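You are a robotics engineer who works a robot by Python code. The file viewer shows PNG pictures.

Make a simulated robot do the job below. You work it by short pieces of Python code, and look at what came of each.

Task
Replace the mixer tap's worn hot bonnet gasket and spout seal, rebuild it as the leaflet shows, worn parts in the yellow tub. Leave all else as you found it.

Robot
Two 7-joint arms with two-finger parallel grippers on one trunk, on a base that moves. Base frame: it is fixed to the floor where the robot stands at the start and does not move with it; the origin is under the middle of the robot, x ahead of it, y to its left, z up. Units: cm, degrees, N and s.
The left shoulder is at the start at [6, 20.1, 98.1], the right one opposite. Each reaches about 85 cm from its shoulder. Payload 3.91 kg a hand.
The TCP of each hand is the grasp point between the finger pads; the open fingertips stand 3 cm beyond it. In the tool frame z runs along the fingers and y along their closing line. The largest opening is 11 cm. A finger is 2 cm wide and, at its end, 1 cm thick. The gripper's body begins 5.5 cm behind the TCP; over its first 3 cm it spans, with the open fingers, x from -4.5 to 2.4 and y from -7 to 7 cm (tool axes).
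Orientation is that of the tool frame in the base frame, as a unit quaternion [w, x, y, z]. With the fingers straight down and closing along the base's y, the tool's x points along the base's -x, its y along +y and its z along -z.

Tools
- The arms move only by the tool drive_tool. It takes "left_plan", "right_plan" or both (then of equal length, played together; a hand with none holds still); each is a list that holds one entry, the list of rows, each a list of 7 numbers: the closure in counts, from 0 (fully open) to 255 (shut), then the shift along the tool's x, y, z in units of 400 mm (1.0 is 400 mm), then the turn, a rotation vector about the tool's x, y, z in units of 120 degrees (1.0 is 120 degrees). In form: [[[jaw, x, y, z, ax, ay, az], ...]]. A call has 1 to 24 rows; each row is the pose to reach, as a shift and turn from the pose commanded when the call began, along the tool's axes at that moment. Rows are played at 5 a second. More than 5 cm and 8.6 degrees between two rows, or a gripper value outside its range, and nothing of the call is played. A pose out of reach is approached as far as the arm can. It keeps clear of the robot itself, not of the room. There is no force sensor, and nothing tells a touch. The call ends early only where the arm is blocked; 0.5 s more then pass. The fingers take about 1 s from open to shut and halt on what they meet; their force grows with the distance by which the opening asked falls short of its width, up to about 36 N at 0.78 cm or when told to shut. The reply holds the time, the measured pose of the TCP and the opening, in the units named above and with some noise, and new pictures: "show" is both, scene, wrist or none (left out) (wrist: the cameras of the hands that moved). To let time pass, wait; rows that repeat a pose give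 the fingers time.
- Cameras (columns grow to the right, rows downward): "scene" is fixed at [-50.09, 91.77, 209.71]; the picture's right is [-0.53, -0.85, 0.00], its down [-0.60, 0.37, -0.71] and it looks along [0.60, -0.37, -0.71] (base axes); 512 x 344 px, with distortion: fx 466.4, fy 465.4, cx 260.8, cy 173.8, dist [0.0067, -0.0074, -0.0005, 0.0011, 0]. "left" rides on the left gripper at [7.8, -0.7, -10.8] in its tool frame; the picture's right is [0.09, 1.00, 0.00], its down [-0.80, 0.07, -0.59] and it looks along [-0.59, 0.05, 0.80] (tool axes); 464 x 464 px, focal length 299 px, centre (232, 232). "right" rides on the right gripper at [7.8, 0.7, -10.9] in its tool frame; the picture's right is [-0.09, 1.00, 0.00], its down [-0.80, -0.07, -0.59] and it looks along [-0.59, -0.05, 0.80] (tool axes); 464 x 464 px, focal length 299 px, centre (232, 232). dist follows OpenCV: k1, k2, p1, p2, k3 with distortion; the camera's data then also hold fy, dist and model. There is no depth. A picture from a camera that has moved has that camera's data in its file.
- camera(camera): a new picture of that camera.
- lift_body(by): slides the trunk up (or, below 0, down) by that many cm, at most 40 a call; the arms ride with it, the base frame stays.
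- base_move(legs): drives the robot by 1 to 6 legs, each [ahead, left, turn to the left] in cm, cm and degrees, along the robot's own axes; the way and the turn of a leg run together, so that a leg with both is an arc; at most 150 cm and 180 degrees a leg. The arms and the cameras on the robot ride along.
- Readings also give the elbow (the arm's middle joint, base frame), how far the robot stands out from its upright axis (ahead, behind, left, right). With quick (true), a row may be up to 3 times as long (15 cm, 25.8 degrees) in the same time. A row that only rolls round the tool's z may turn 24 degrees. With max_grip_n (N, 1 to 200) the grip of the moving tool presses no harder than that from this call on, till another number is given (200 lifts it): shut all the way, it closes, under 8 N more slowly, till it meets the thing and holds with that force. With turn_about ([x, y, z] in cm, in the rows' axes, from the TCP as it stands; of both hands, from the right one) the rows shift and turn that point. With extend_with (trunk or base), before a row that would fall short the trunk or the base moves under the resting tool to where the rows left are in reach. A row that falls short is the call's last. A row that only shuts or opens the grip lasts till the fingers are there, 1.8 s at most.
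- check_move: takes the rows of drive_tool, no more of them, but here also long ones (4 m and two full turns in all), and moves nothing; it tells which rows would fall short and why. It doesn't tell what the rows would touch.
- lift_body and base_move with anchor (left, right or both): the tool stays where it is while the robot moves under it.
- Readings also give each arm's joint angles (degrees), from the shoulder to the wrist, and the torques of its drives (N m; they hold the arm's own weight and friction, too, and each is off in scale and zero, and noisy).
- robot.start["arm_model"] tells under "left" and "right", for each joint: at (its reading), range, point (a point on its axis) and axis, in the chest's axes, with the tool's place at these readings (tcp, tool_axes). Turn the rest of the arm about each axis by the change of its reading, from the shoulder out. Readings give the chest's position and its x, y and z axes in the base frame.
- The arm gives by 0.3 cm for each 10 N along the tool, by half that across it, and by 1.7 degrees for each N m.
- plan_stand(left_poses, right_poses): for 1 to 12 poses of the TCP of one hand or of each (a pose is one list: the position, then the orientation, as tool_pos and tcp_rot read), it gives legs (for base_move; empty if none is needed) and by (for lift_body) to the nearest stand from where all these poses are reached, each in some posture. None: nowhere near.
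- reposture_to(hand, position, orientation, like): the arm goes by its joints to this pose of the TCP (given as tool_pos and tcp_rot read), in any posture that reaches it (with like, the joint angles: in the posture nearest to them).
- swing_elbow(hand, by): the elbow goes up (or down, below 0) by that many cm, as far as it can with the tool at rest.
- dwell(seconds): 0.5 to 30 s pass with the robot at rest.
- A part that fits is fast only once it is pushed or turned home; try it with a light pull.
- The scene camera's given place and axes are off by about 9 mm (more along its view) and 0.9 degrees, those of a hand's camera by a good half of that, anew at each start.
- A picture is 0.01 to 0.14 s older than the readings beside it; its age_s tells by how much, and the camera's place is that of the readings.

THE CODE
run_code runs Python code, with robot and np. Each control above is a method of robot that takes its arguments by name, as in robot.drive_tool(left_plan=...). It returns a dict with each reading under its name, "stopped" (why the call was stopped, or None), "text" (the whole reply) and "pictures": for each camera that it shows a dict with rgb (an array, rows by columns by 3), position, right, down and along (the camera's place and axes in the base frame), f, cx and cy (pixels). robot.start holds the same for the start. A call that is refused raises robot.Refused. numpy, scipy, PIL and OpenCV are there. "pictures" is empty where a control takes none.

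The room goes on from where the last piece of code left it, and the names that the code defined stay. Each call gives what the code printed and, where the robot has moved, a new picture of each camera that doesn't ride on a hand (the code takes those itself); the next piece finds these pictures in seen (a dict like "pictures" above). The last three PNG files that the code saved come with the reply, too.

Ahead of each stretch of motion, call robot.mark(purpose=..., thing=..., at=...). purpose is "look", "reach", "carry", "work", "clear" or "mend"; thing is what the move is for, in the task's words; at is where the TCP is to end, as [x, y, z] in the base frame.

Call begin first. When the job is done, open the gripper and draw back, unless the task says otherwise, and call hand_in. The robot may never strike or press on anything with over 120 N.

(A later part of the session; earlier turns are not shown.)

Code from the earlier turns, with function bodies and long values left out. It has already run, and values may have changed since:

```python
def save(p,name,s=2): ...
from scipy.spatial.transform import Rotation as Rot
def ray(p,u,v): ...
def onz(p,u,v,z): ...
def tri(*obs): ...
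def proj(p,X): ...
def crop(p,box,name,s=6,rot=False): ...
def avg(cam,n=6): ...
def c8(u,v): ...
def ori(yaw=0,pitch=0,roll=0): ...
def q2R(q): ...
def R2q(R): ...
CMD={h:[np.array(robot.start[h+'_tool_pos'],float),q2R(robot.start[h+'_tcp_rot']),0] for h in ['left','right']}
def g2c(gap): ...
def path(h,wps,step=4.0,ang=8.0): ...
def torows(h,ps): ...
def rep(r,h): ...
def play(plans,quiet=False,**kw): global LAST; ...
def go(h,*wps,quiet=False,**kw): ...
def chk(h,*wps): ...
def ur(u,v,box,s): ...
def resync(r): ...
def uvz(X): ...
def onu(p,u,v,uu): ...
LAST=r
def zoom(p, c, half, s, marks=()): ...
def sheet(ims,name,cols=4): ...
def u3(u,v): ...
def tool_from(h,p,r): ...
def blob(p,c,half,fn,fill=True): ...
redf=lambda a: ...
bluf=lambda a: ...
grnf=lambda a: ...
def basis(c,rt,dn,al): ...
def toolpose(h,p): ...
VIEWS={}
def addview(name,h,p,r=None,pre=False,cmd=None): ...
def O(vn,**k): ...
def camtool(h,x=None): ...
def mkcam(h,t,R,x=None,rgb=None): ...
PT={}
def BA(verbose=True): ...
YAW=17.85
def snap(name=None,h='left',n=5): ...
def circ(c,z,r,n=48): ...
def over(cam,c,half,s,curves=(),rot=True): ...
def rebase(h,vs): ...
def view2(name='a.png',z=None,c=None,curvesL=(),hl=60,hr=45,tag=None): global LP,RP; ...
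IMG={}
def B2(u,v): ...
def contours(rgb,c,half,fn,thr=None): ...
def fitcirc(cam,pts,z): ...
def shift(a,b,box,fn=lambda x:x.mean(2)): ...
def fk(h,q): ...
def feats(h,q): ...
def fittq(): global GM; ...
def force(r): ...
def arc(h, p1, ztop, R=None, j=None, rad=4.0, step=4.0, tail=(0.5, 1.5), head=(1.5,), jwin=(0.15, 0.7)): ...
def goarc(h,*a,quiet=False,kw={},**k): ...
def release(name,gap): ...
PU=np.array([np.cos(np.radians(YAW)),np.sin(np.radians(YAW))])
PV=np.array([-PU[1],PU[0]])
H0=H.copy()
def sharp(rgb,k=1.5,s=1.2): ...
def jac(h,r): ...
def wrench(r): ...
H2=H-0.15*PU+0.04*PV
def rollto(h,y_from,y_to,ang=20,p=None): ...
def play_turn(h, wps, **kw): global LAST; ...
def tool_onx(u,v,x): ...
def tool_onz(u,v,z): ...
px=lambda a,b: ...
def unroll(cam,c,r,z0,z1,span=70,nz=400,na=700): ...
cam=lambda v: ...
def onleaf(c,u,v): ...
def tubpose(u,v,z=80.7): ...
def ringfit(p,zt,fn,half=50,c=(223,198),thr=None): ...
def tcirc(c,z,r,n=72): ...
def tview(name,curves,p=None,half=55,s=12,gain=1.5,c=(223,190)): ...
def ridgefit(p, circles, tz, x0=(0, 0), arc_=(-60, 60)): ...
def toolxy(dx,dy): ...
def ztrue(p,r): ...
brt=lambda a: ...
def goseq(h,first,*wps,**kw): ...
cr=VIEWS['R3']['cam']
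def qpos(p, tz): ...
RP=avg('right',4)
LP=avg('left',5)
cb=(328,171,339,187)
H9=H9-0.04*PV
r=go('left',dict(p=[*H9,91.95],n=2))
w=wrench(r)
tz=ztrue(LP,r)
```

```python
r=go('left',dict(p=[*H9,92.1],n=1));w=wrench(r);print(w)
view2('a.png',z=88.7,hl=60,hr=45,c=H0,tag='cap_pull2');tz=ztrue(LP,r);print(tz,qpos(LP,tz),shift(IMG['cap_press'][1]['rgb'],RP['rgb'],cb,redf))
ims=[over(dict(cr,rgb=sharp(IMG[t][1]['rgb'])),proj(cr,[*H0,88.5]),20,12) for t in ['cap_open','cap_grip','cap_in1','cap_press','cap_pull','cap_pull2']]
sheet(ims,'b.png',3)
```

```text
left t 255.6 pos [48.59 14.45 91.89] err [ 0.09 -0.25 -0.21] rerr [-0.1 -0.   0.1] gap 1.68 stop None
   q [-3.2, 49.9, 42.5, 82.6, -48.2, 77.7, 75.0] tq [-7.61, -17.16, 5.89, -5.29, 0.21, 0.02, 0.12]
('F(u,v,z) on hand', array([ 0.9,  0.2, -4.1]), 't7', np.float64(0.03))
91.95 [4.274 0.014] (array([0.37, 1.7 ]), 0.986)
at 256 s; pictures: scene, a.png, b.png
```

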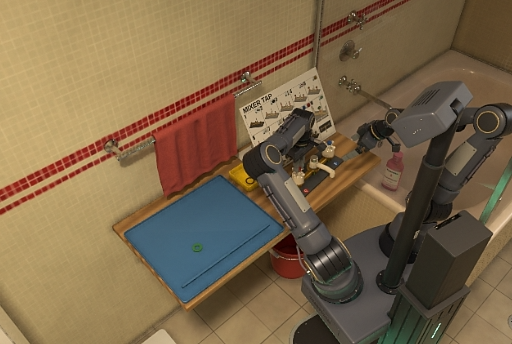

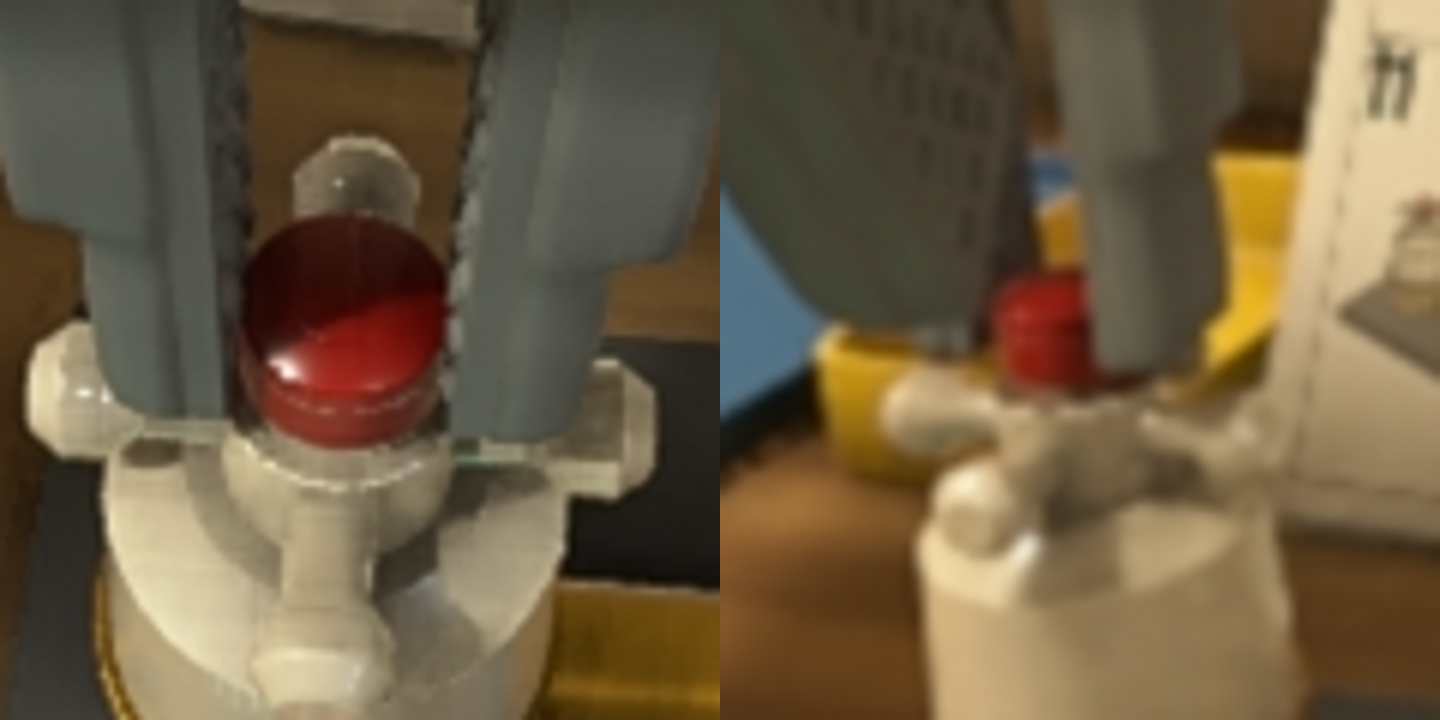

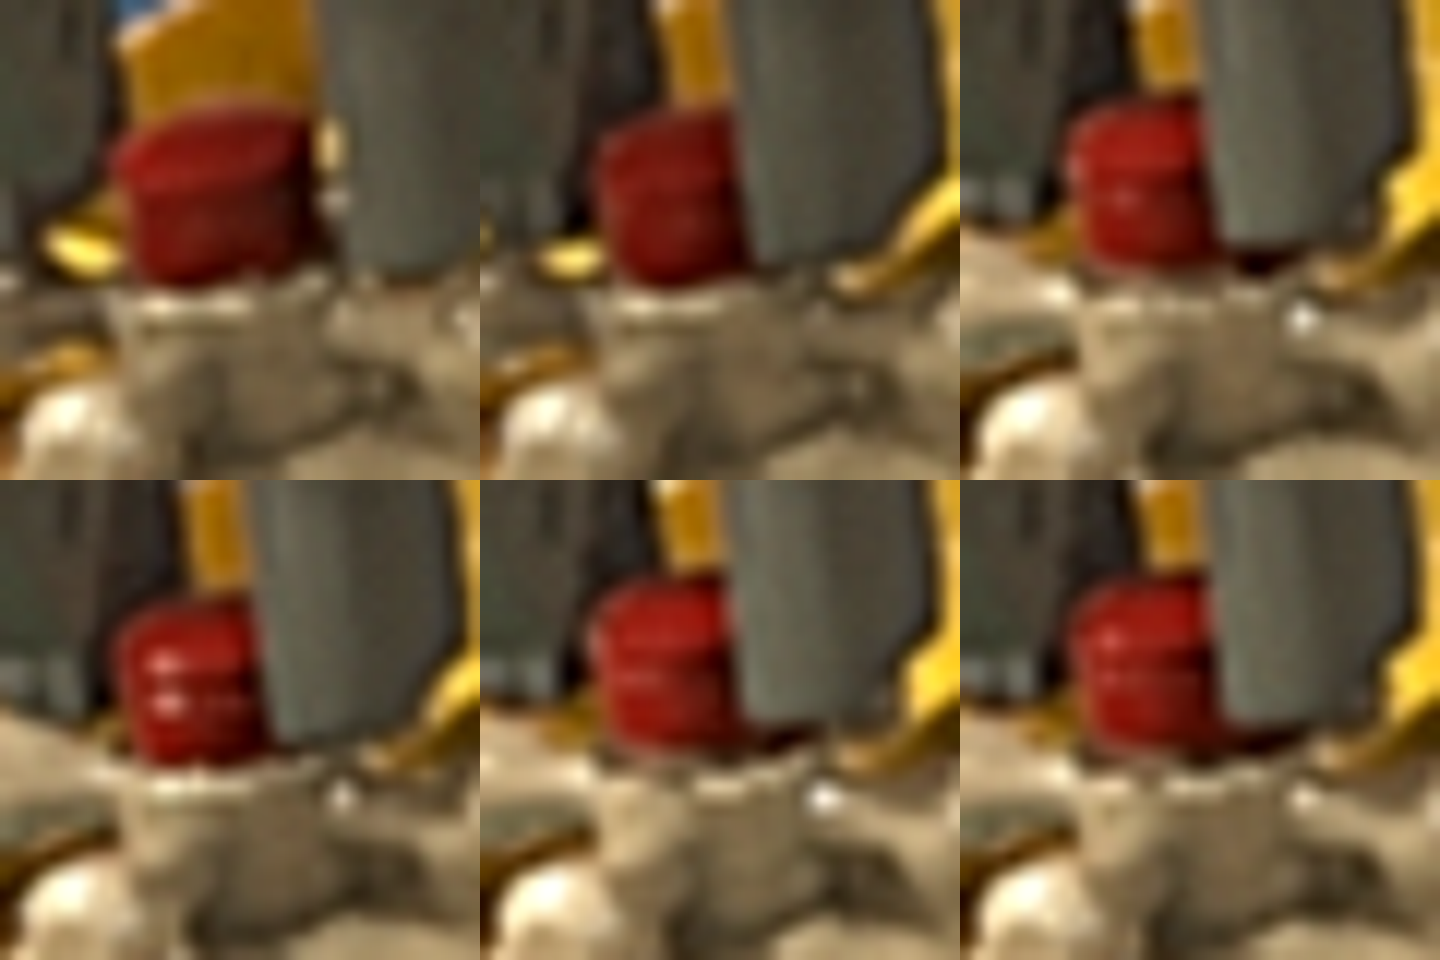

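```python
r=go('left',dict(p=[*H9,91.62],n=2));print(wrench(r))
robot.mark(purpose='clear',thing='hot index cap',at=[*H9,95])
r=go('left',dict(p=[*H9,91.8],j=g2c(4.4),n=1,jnow=True),quiet=True)
view2('c.png',z=88.7,hl=60,hr=45,c=H0,tag='cap_done');print(shift(IMG['cap_open'][1]['rgb'],RP['rgb'],(320,171,339,190),redf))
SC=PT['scap'][:2]+(H2-H0);print(SC,H2-10*PV)
chk('right',dict(p=[40,-10,97],R=ori(50,40)))
robot.mark(purpose='reach',thing='spout cap',at=[*SC,90.3])
pl=arc('left',[*SC,93],95.5,tail=(0.6,1.6),head=(1.2,),step=2.5)
pr=path('right',[dict(p=[40,-10,97],R=ori(50,40),n=5)])
r=play({'left':pl,'right':pr});print(uvz(r['right_elbow']))
L7=snap('L7');R5=snap('R5','right',8)
crop(L7,(0,0,464,320),'a.png',3,rot=True);crop(R5,(0,0,464,320),'b.png',3,rot=True)
```

```text
left t 256.3 pos [48.57 14.55 91.9 ] err [ 0.07 -0.15  0.28] rerr [-0.2 -0.   0.1] gap 1.68 stop None
   q [-3.2, 50.0, 42.3, 82.8, -48.3, 77.3, 75.0] tq [-6.16, -14.51, 4.52, -5.0, 0.07, 0.08, 0.06]
('F(u,v,z) on hand', array([ 0.1, -0.2,  1.2]), 't7', np.float64(-0.03))
(array([0.22, 0.32]), 0.917)
[51.38240125  5.22228791] [51.39436681  5.16198556]
every row is in reach
left t 259.9 pos [51.43  5.05 93.07] err [ 0.05 -0.17  0.07] rerr [-0.2 -0.  -0. ] gap 4.42 stop None
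   q [-17.3, 61.6, 39.7, 61.4, -48.6, 84.8, 74.9] tq [-6.37, -18.11, 4.55, -4.75, 0.07, -0.05, 0.1]
right t 259.9 pos [ 40.08 -10.13  97.24] err [ 0.08 -0.13  0.24] rerr [ 0.  -0.1 -0. ] gap 11.0 stop None
   q [12.8, -1.2, -4.8, 120.1, 27.1, 43.6, -89.0] tq [-1.57, -6.59, 2.2, -6.11, 0.58, -0.03, 0.03]
[  1.94 -18.39 129.77]
at 260 s; pictures: scene, c.png, a.png, b.png
```

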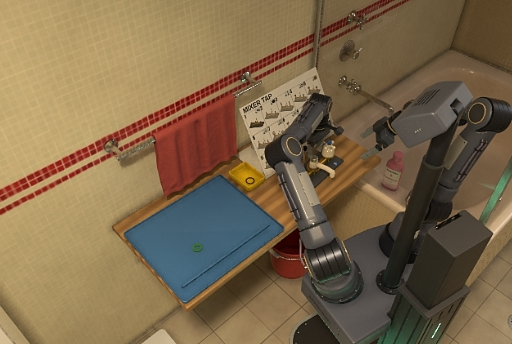

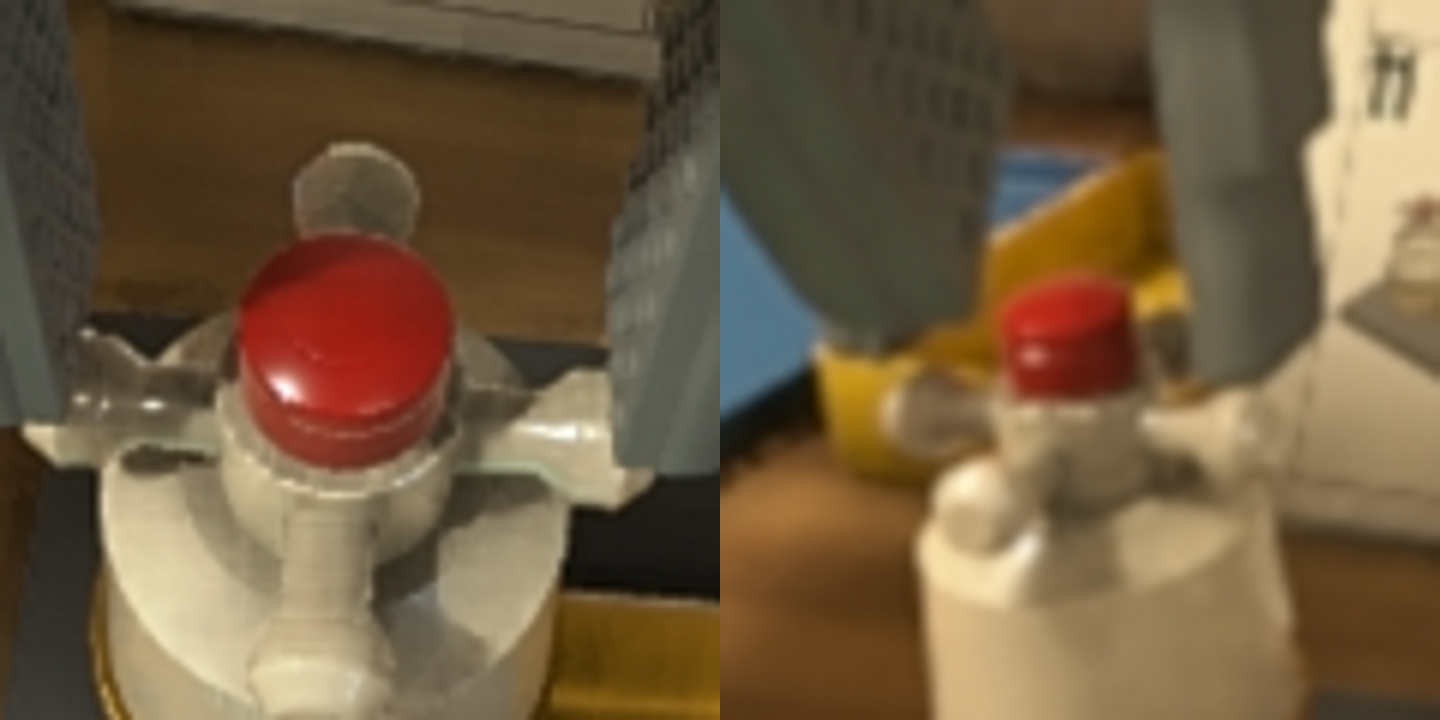

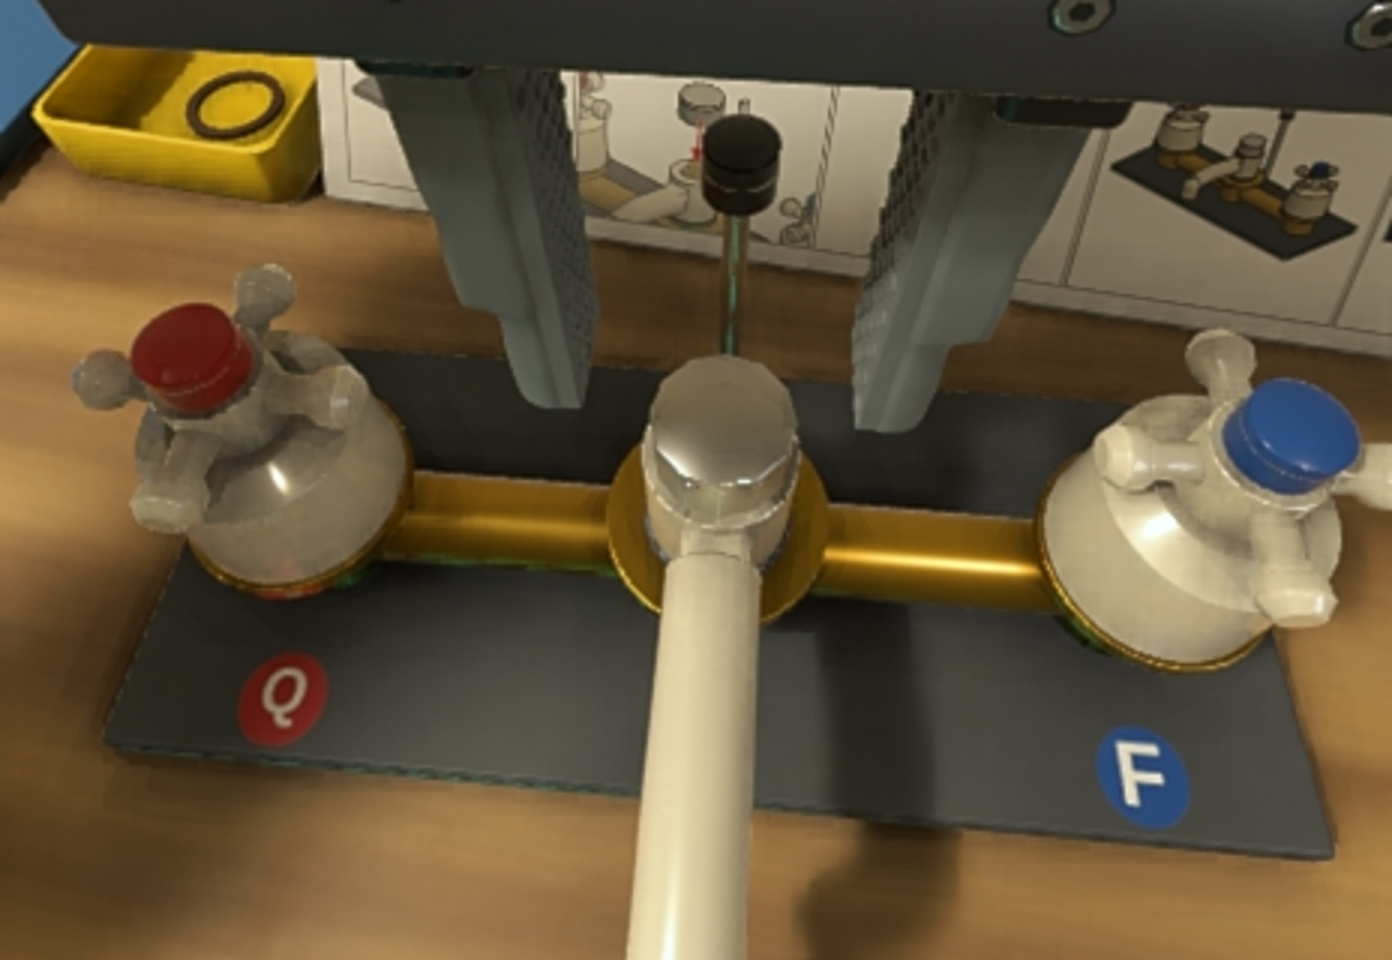

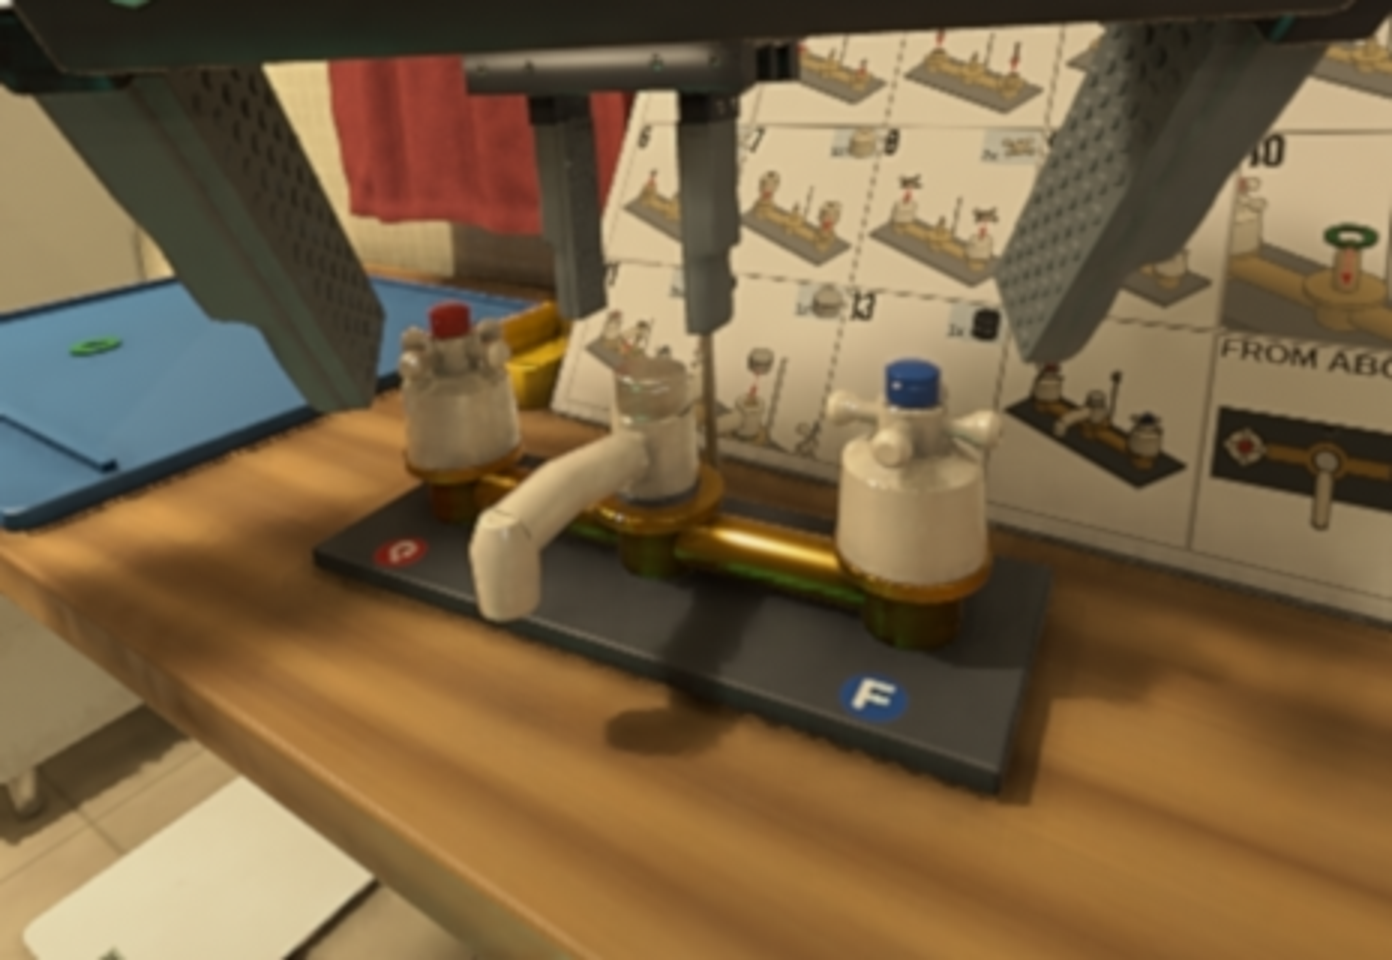

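```python
for vn,n,c_,hf,fn in [('L7','Q',u3(283,698),22,redf),('L7','F',u3(1143,776),23,bluf),('R5','Q',u3(400,553),12,redf),('R5','F',u3(874,697),15,bluf)]:
    m,e=blob(VIEWS[vn]['p'],c_,hf,fn); VIEWS[vn]['obs'][n]=m; print(vn,n,m.round(2),e)
O('L7',pFL=u3(105,738),pFR=u3(1334,850),bcap=u3(1301,424),knob=u3(743,143),scap=u3(724,420),lBL=u3(325,194))
O('R5',pFL=u3(314,550),pFR=u3(998,771),bcap=u3(913,371),lBL=u3(552,410))
VIEWS['L6']['obs']={};VIEWS['L5']['obs']={}
BA()
ct=mkcam('left',np.zeros(3),Rot.identity())
print('finger outline (gap 4.42)',[tool_onx(*u3(*m),0.93).round(2) for m in [(583,407),(530,402),(498,313),(463,305),(430,215),(376,70)]])
print([tool_onx(*u3(*m),0.93).round(2) for m in [(858,428),(905,428),(950,345),(992,340),(1030,235),(1088,130)]])
for n,obs in dict(nozzletop=[('R3',(598,682)),('R5',(497,520))],nozzlebot=[('R3',(601,785)),('R5',(508,607))]).items():
    X,e=tri(*[(VIEWS[v]['cam'],*u3(*m)) for v,m in obs]);d=X[:2]-PT['scap'][:2];print(n,X,e,'along',(d@PU).round(2),'across',(d@PV).round(2))
S=PT['scap'][:2].copy();zt=PT['scap'][2]
cv=[circ(S,zt,1.4),circ(S,zt-1.3,1.4),circ(S,zt-1.45,1.55),circ(S,83.85,1.6),circ(S,83.2,2.55)]
sheet([over(VIEWS[v]['cam'],proj(VIEWS[v]['cam'],[*S,86]),hf,s,cv) for v,hf,s in [('L7',60,6),('R5',36,10),('R3',45,8),('L2',72,5)]],'a.png',2)
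```

```text
L7 Q [369.64  86.68] (25.7, 33.5, 40)
L7 F [82.93 60.83] (27.0, 36.6, 144)
R5 Q [330.47 135.66] (8.6, 18.1, 78)
R5 F [172.76  86.97] (14.1, 21.3, 104)
cost 29.7 cal [-0.14  0.49  0.45  0.01 -0.14  0.19] [ 0.44  0.06  0.37  0.23  0.03 -0.57] base [-0.22  0.09  0.11] finger [0.93 2.9 ]
sd [0.07 0.06 0.1  0.18 0.26 0.15 0.06 0.06 0.1  0.17 0.21 0.13 0.1  0.15
 0.14 0.02 0.09]
F [50.7  -5.66 80.25] [0.09 0.07 0.11]
Q [44.52 13.27 80.22] [0.07 0.07 0.11]
bcap [54.74 -4.31 89.38] [0.09 0.06 0.1 ]
cap [48.54 14.59 89.38] [0.07 0.06 0.1 ]
g13 [66.26  6.89 87.81] [0.2  0.13 0.18]
g14 [67.88 -0.9  87.84] [0.21 0.11 0.18]
g15 [69.57 -8.75 87.9 ] [0.25 0.1  0.19]
g4 [ 76.13   0.85 102.92] [0.36 0.15 0.14]
g8 [70.31  7.7  95.46] [0.24 0.15 0.15]
g9 [ 7.210e+01 -2.000e-02  9.546e+01] [0.27 0.12 0.15]
green [40.08 60.12 81.82] [65.44  7.51 75.24]
knob [55.94  6.54 90.77] [0.09 0.06 0.11]
lBL [58.24 22.48 79.58] [0.13 0.1  0.17]
pBL [52.44 19.92 80.23] [0.11 0.09 0.12]
pFL [42.22 16.58 80.16] [0.08 0.07 0.12]
pFR [50.84 -9.68 80.17] [0.09 0.07 0.11]
red [46.68 52.21 79.3 ] [0.1  0.17 0.25]
scap [51.54  5.1  88.12] [0.07 0.05 0.11]
{'leftf12.0': [-1.3, -0.7], 'leftf1-2.0': [1.2, 0.3], 'L1lBL': [-0.1, 0.9]}
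finger outline (gap 4.42) [array([0.93, 2.22, 2.89]), array([0.93, 3.1 , 2.86]), array([0.93, 3.16, 0.22]), array([0.93, 3.63, 0.08]), array([ 0.93,  3.63, -1.89]), array([ 0.93,  3.63, -4.19])]
[array([ 0.93, -2.27,  2.88]), array([ 0.93, -3.  ,  2.76]), array([ 0.93, -3.14,  0.2 ]), array([ 0.93, -3.65, -0.  ]), array([ 0.93, -3.49, -2.26]), array([ 0.93, -3.56, -3.96])]
nozzletop [43.02  2.19 86.68] [0.07, 0.07] along -9.0 across -0.16
nozzlebot [43.11  2.39 83.53] [0.03, 0.03] along -8.86 across 0.0
at 260 s; pictures: a.png
```

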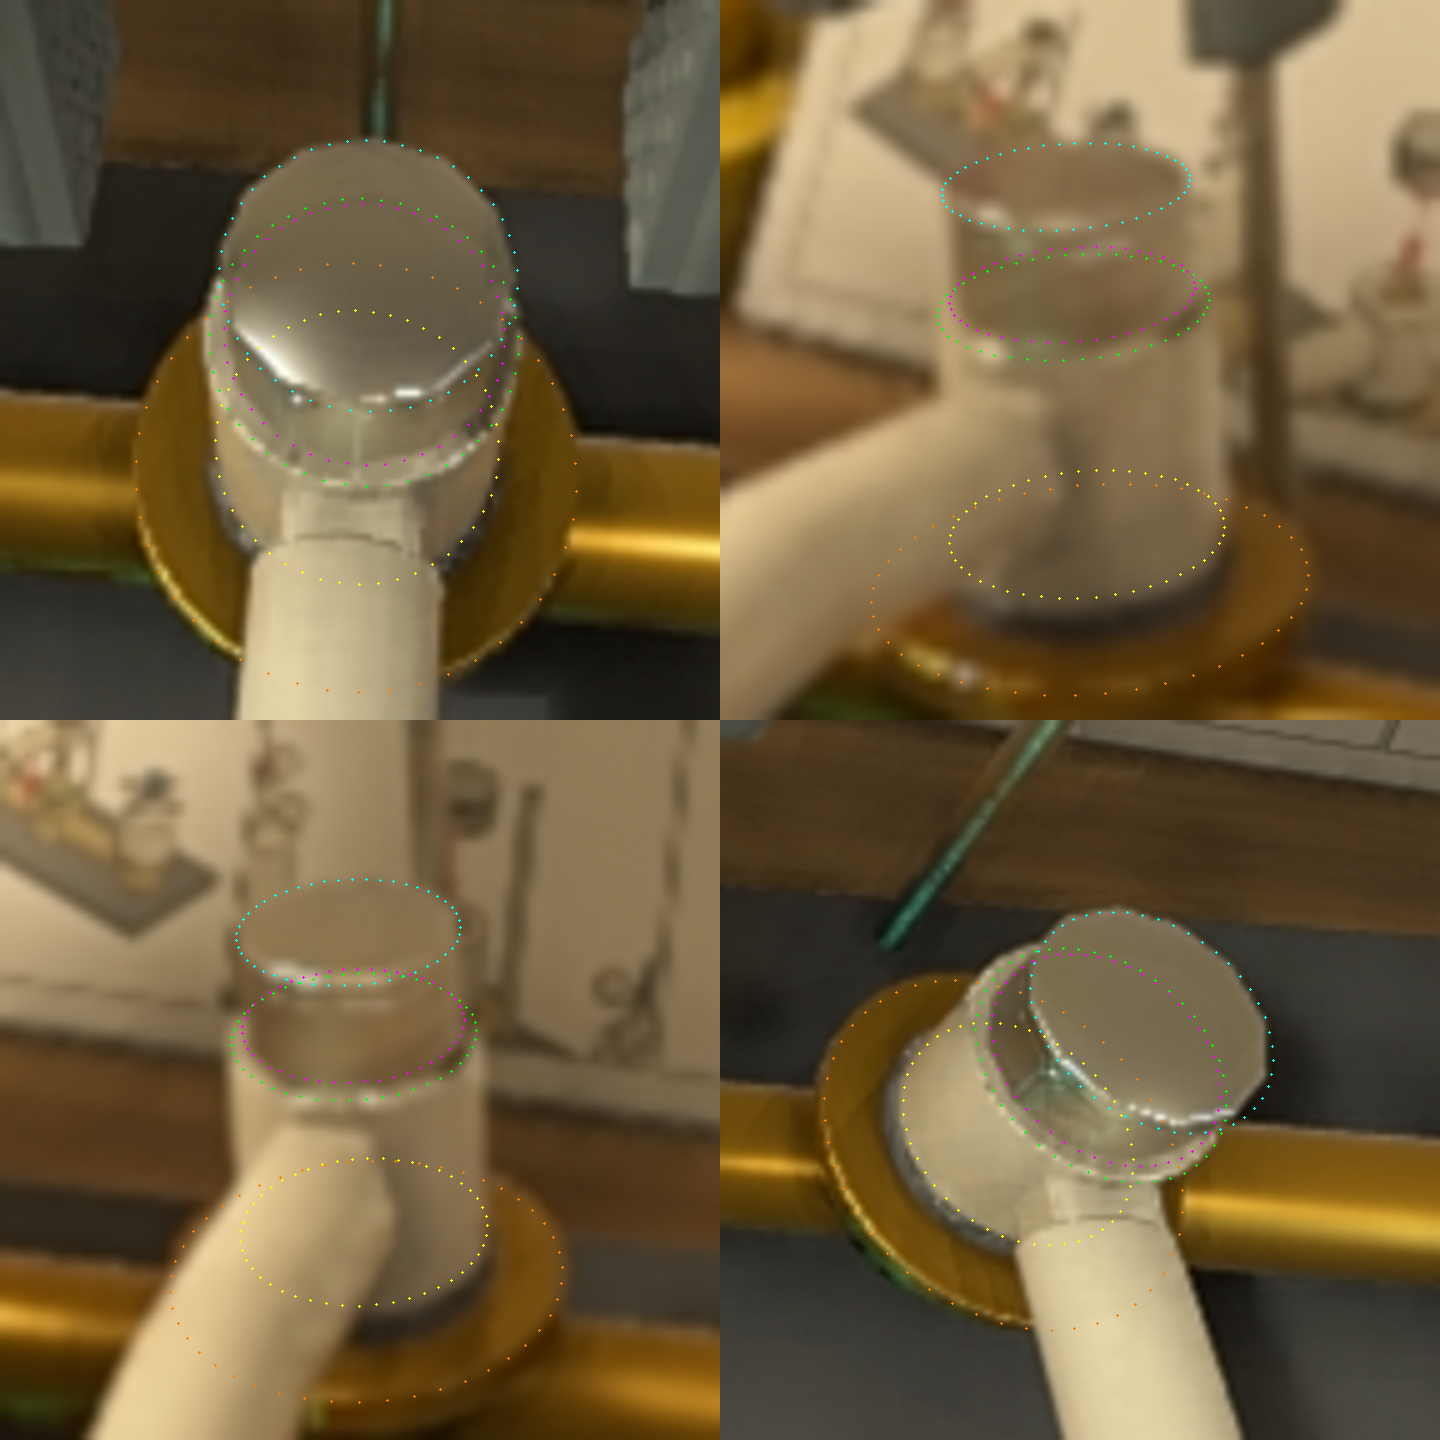

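```python
w=VIEWS['L7'];print('fit-cmd',(w['fit'][0]-w['cmd'][0]).round(2),'S',S.round(2),'S in cmd',(S-(w['fit'][0]-w['cmd'][0])[:2]).round(2))
SC=S-(w['fit'][0]-w['cmd'][0])[:2]-0.05*PU
YA,YB=YAW+15-240,YAW+75
print(YA,YB)
robot.mark(purpose='reach',thing='spout cap',at=[*SC,90.05])
r=play_turn('left',[dict(p=[*SC,92.6],j=g2c(3.6),n=1,jnow=True)]+rollto('left',YAW,YA,ang=21)+[dict(p=[*SC,91.6],n=2)]);print(wrench(r),uvz(r['left_elbow']))
CR=VIEWS['R5']['cam']
def view3(name,z,tag=None,curves=(),hl=60,hr=36):
    global LP,RP
    LP=avg('left',4);RP=avg('right',5)
    if tag: IMG[tag]=(LP,RP,list(CMD['left']),dict(LAST))
    cl=mkcam('left',CMD['left'][0],CMD['left'][1],rgb=LP['rgb']); cr=dict(CR,rgb=RP['rgb'])
    sheet([over(cl,proj(cl,[*SC,z]),hl,360//hl,[circ(SC,a,b) for a,b in curves]),over(cr,proj(cr,[*S,z]),hr,360//hr,[circ(S,a,b) for a,b in curves])],name,2)
view3('a.png',87,'sc_hover',[(88.12,1.37),(86.7,1.58),(83.2,2.55)])
```

```text
fit-cmd [ 0.07 -0.04  0.07] S [51.54  5.1 ] S in cmd [51.47  5.14]
-207.15 92.85
left t 263.1 pos [51.44  5.12 91.71] err [ 0.02 -0.01  0.11] rerr [-0.1  0.  -0. ] gap 3.59 stop None
   q [-8.2, 72.8, 65.8, 62.6, -71.7, 95.5, -142.5] tq [-7.17, -18.31, 6.0, -2.4, 0.09, 0.08, 0.06]
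('F(u,v,z) on hand', array([ 0.3, -0.3, -0.9]), 't7', np.float64(-0.03)) [ 43.9   25.49 109.17]
at 263 s; pictures: scene, a.png
```

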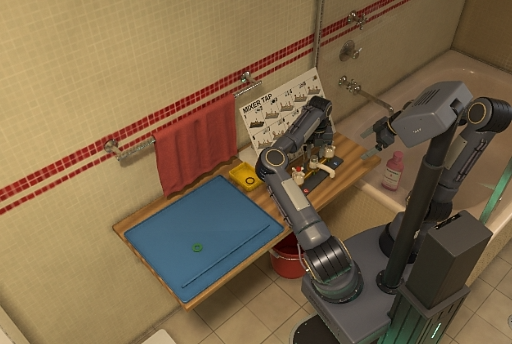

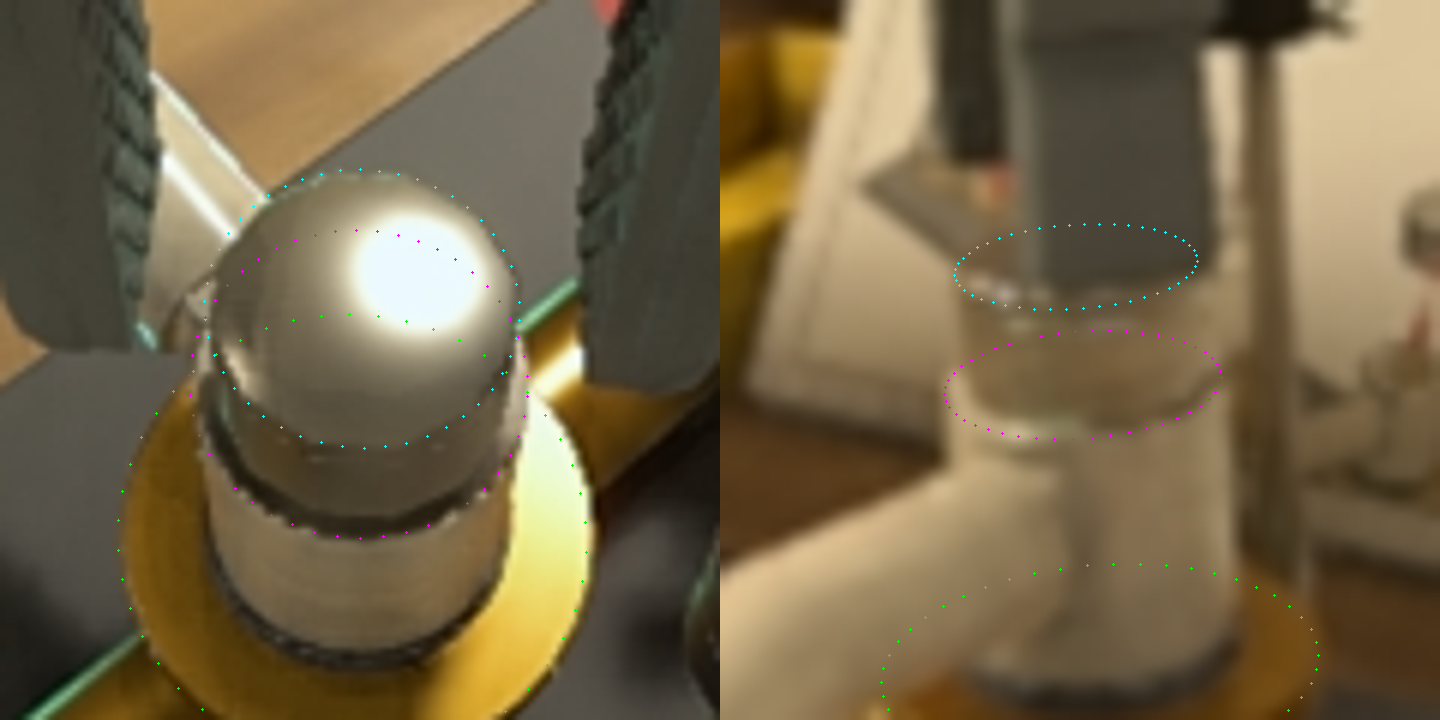

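```python
import inspect
print(CMD)
print(SC,S,YA,YB)
print({k:v for k,v in LAST.items() if k not in('text','pictures')})
view3('s0.png',88.0,'s0',curves=[(88.12,1.37),(86.7,1.6)])
```

```text
{'left': [array([51.42393047,  5.12776355, 91.6       ]), Rotation.from_matrix(array([[ 0.88981493, -0.45632159,  0.        ],
                            [-0.45632159, -0.88981493, -0.        ],
                            [ 0.        ,  0.        , -1.        ]])), 171.54545454545453], 'right': [array([ 40., -10.,  97.]), Rotation.from_matrix(array([[-0.49240388, -0.76604444,  0.41317591],
                            [-0.58682409,  0.64278761,  0.49240388],
                            [-0.64278761,  0.        , -0.76604444]])), 0.0]}
[51.42393047  5.12776355] [51.53926749  5.1033673 ] -207.15 92.85
{'stopped': None, 't': 263.1, 'left_tool_pos': [51.44, 5.12, 91.71], 'left_tcp_rot': [0.001, 0.972, -0.235, 0.0], 'left_finger_gap': 3.59, 'left_joint angles': [-8.2, 72.8, 65.8, 62.6, -71.7, 95.5, -142.5], 'left_joint torques': [-7.17, -18.31, 6.0, -2.4, 0.09, 0.08, 0.06], 'left_elbow': [38.03, 33.66, 109.17], 'right_tool_pos': [40.07, -10.16, 97.2], 'right_tcp_rot': [0.311, -0.396, 0.852, 0.144], 'right_finger_gap': 11.0, 'right_joint angles': [12.8, -1.2, -4.8, 120.1, 27.1, 43.6, -89.2], 'right_joint torques': [-1.54, -6.98, 2.1, -6.18, 0.58, 0.01, -0.04], 'right_elbow': [5.53, -17.65, 129.77], "left joints allow a turn about the tool's z of": [30.0, -330.0], 'trunk travel left (down, up)': [-42.5, 16.5], 'robot x, y, heading': [0.04, 14.24, -0.2], 'stands out': [61.3, 28.7, 28.7, 40.7], 'chest position': [0.14, 13.93, 98.04], 'chest axes': [[1.0, -0.0001, -0.0019], [0.0001, 1.0, 0.0009], [0.0019, -0.0009, 1.0]]}
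at 263 s; pictures: s0.png
```

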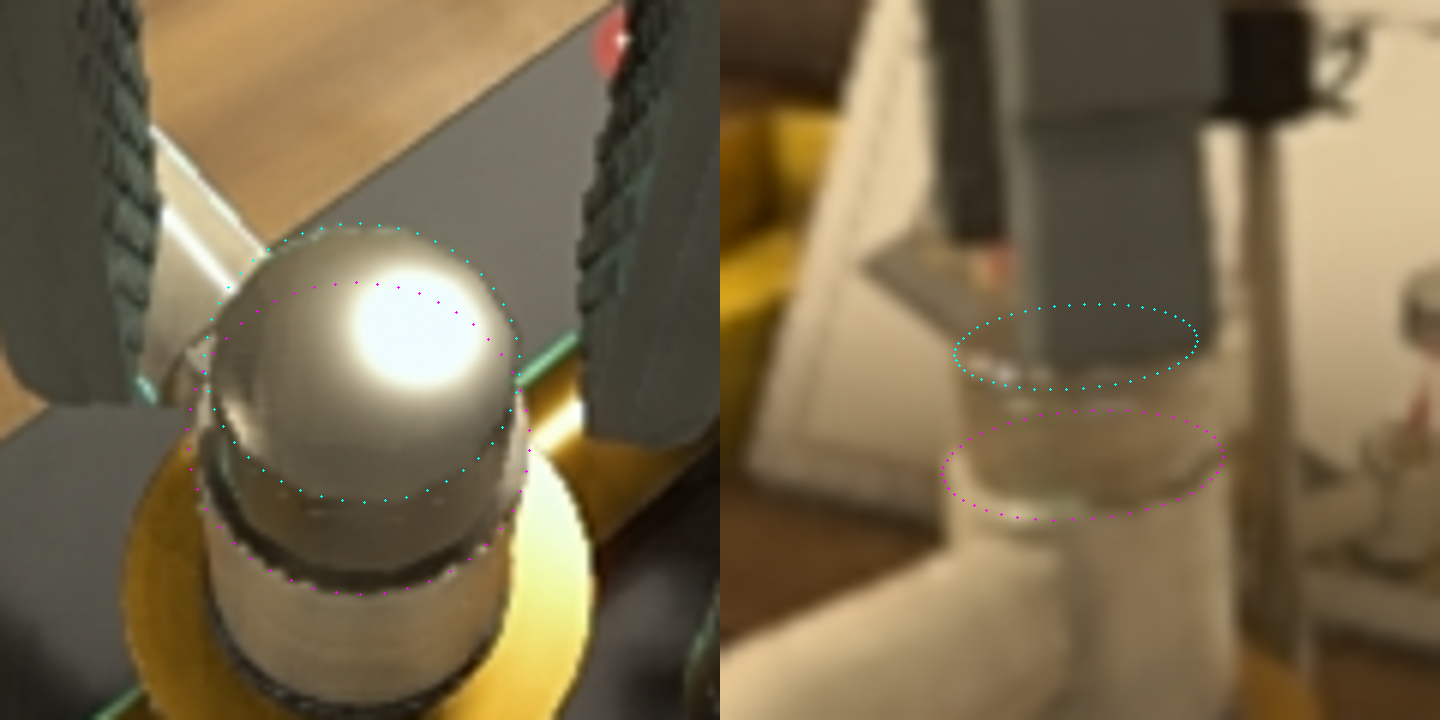

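```python
from PIL import Image
sc=robot.camera(camera='scene')['pictures']['scene']
Image.fromarray(np.hstack([np.asarray(LP['rgb']).astype(np.uint8),np.asarray(RP['rgb']).astype(np.uint8)])).resize((1856,928),Image.BICUBIC).save('a.png')
Image.fromarray(sc['rgb']).resize((1536,1032),Image.BICUBIC).save('b.png')
```

```text
at 263 s; pictures: a.png, b.png
```

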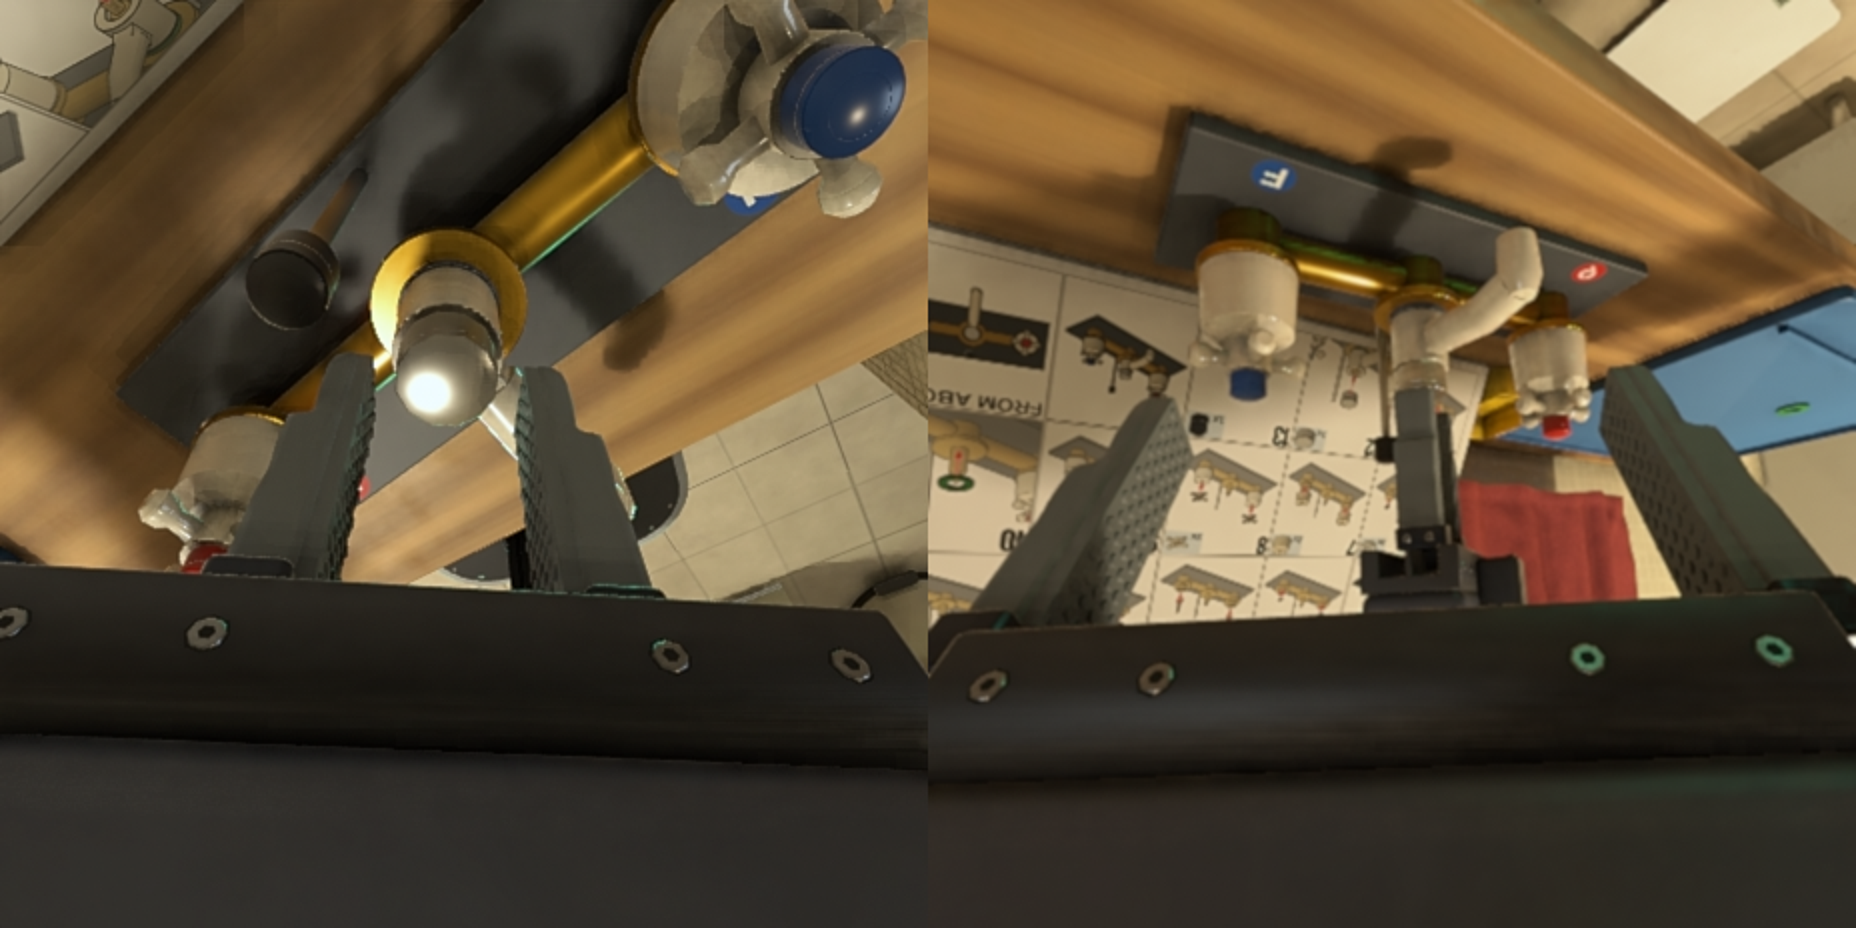

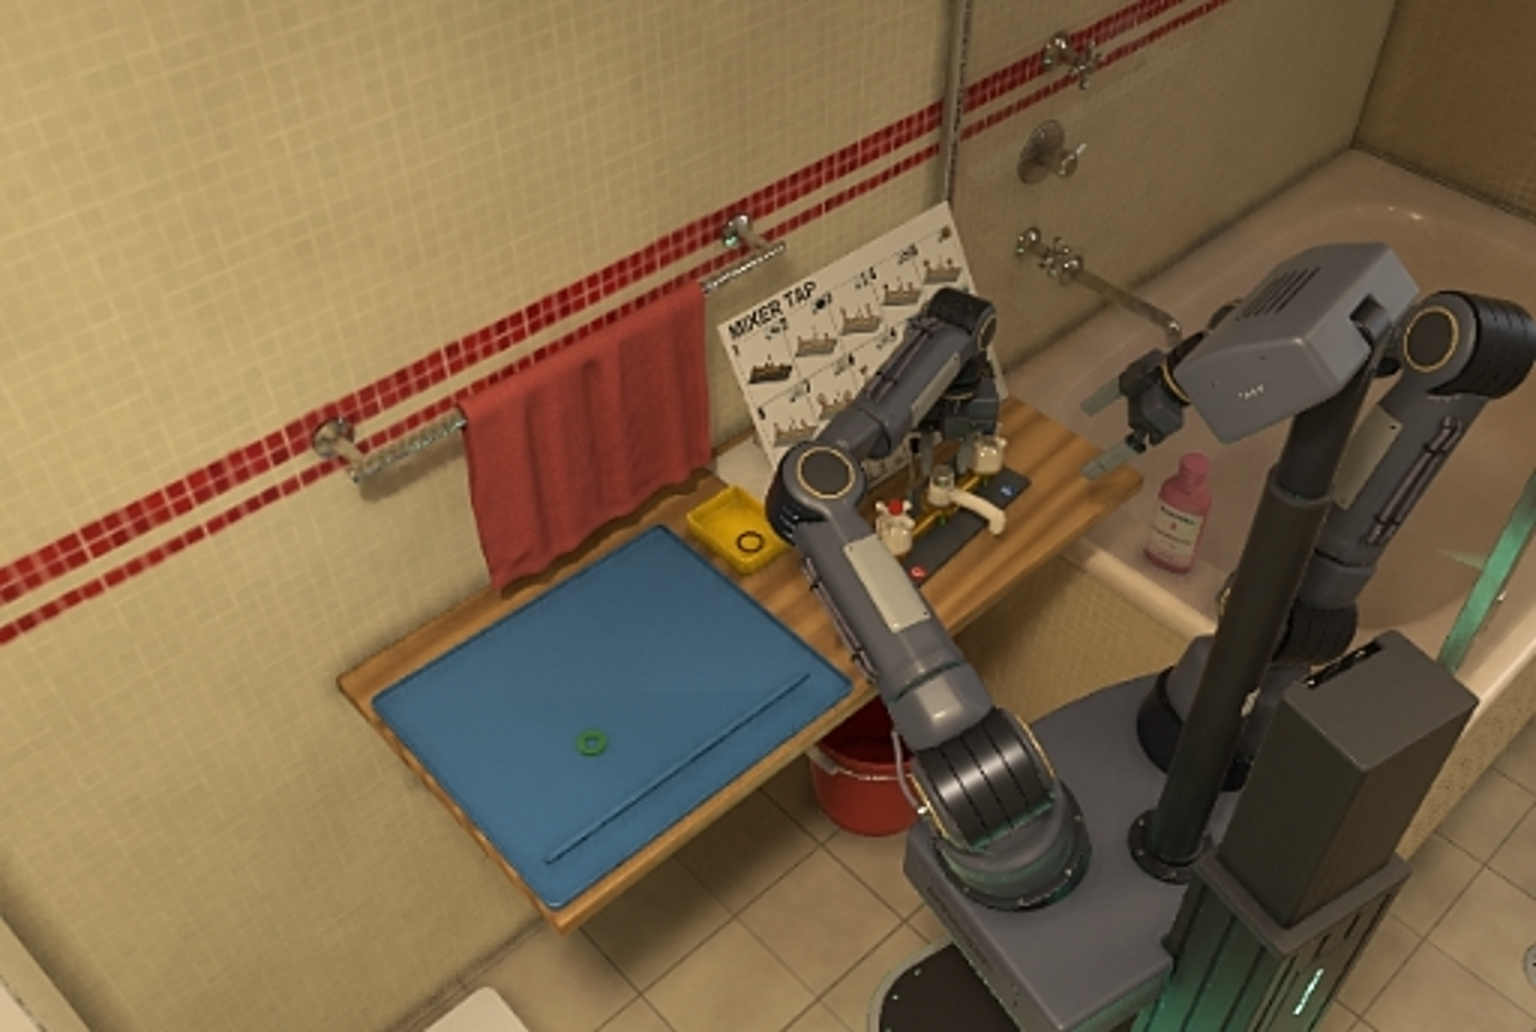

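```python
robot.mark(purpose='reach',thing='spout cap',at=[*SC,90.05])
r=go('left',dict(p=[*SC,90.6],n=1),dict(p=[*SC,90.0],n=1),dict(j=255,n=1,jnow=True))
print(wrench(r))
view3('s1.png',87.5,'s1',curves=[(88.12,1.37),(86.7,1.6)])
```

```text
left t 264.6 pos [51.46  5.05 90.2 ] err [ 0.04 -0.08  0.2 ] rerr [-0.2  0.2 -0. ] gap 2.74 stop None
   q [-7.5, 73.7, 64.9, 63.8, -72.0, 93.9, -142.1] tq [-6.35, -18.32, 5.8, -2.89, -0.2, 0.09, 0.08]
('F(u,v,z) on hand', array([-1.1, -0.5, -0.5]), 't7', np.float64(-0.01))
at 265 s; pictures: scene, s1.png
```

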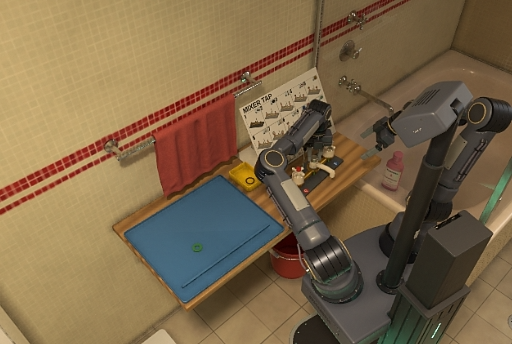

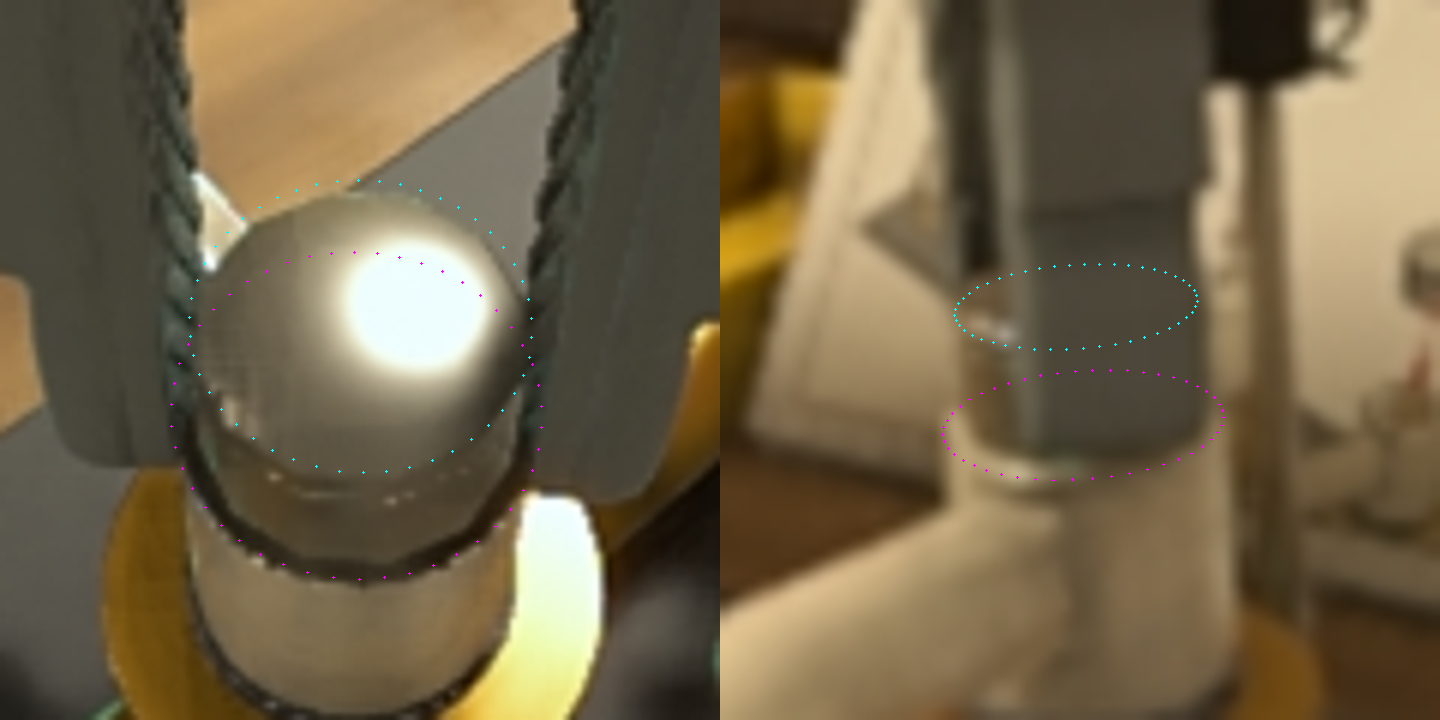

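```python
robot.mark(purpose='work',thing='spout cap',at=[*SC,90.1])
r=play_turn('left',rollto('left',YA,YA+20,ang=10)+rollto('left',YA+20,YA+60,ang=20))
print(wrench(r))
view3('s2.png',87.5,'s2',curves=[(88.12,1.37),(86.7,1.6)])
print(shift(IMG['s1'][1]['rgb'],RP['rgb'],(270,105,315,160)))
```

```text
left t 266.0 pos [51.45  5.09 90.13] err [ 0.03 -0.04  0.13] rerr [-0.2 -0.1  0.1] gap 2.68 stop None
   q [-8.7, 71.5, 60.1, 63.9, -68.0, 91.1, -82.6] tq [-5.55, -18.02, 4.06, -3.55, -0.47, 0.14, 0.14]
('F(u,v,z) on hand', array([-2.3, -1. ,  2.4]), 't7', np.float64(0.05))
(array([-0.19, -0.12]), 0.997)
at 266 s; pictures: scene, s2.png
```

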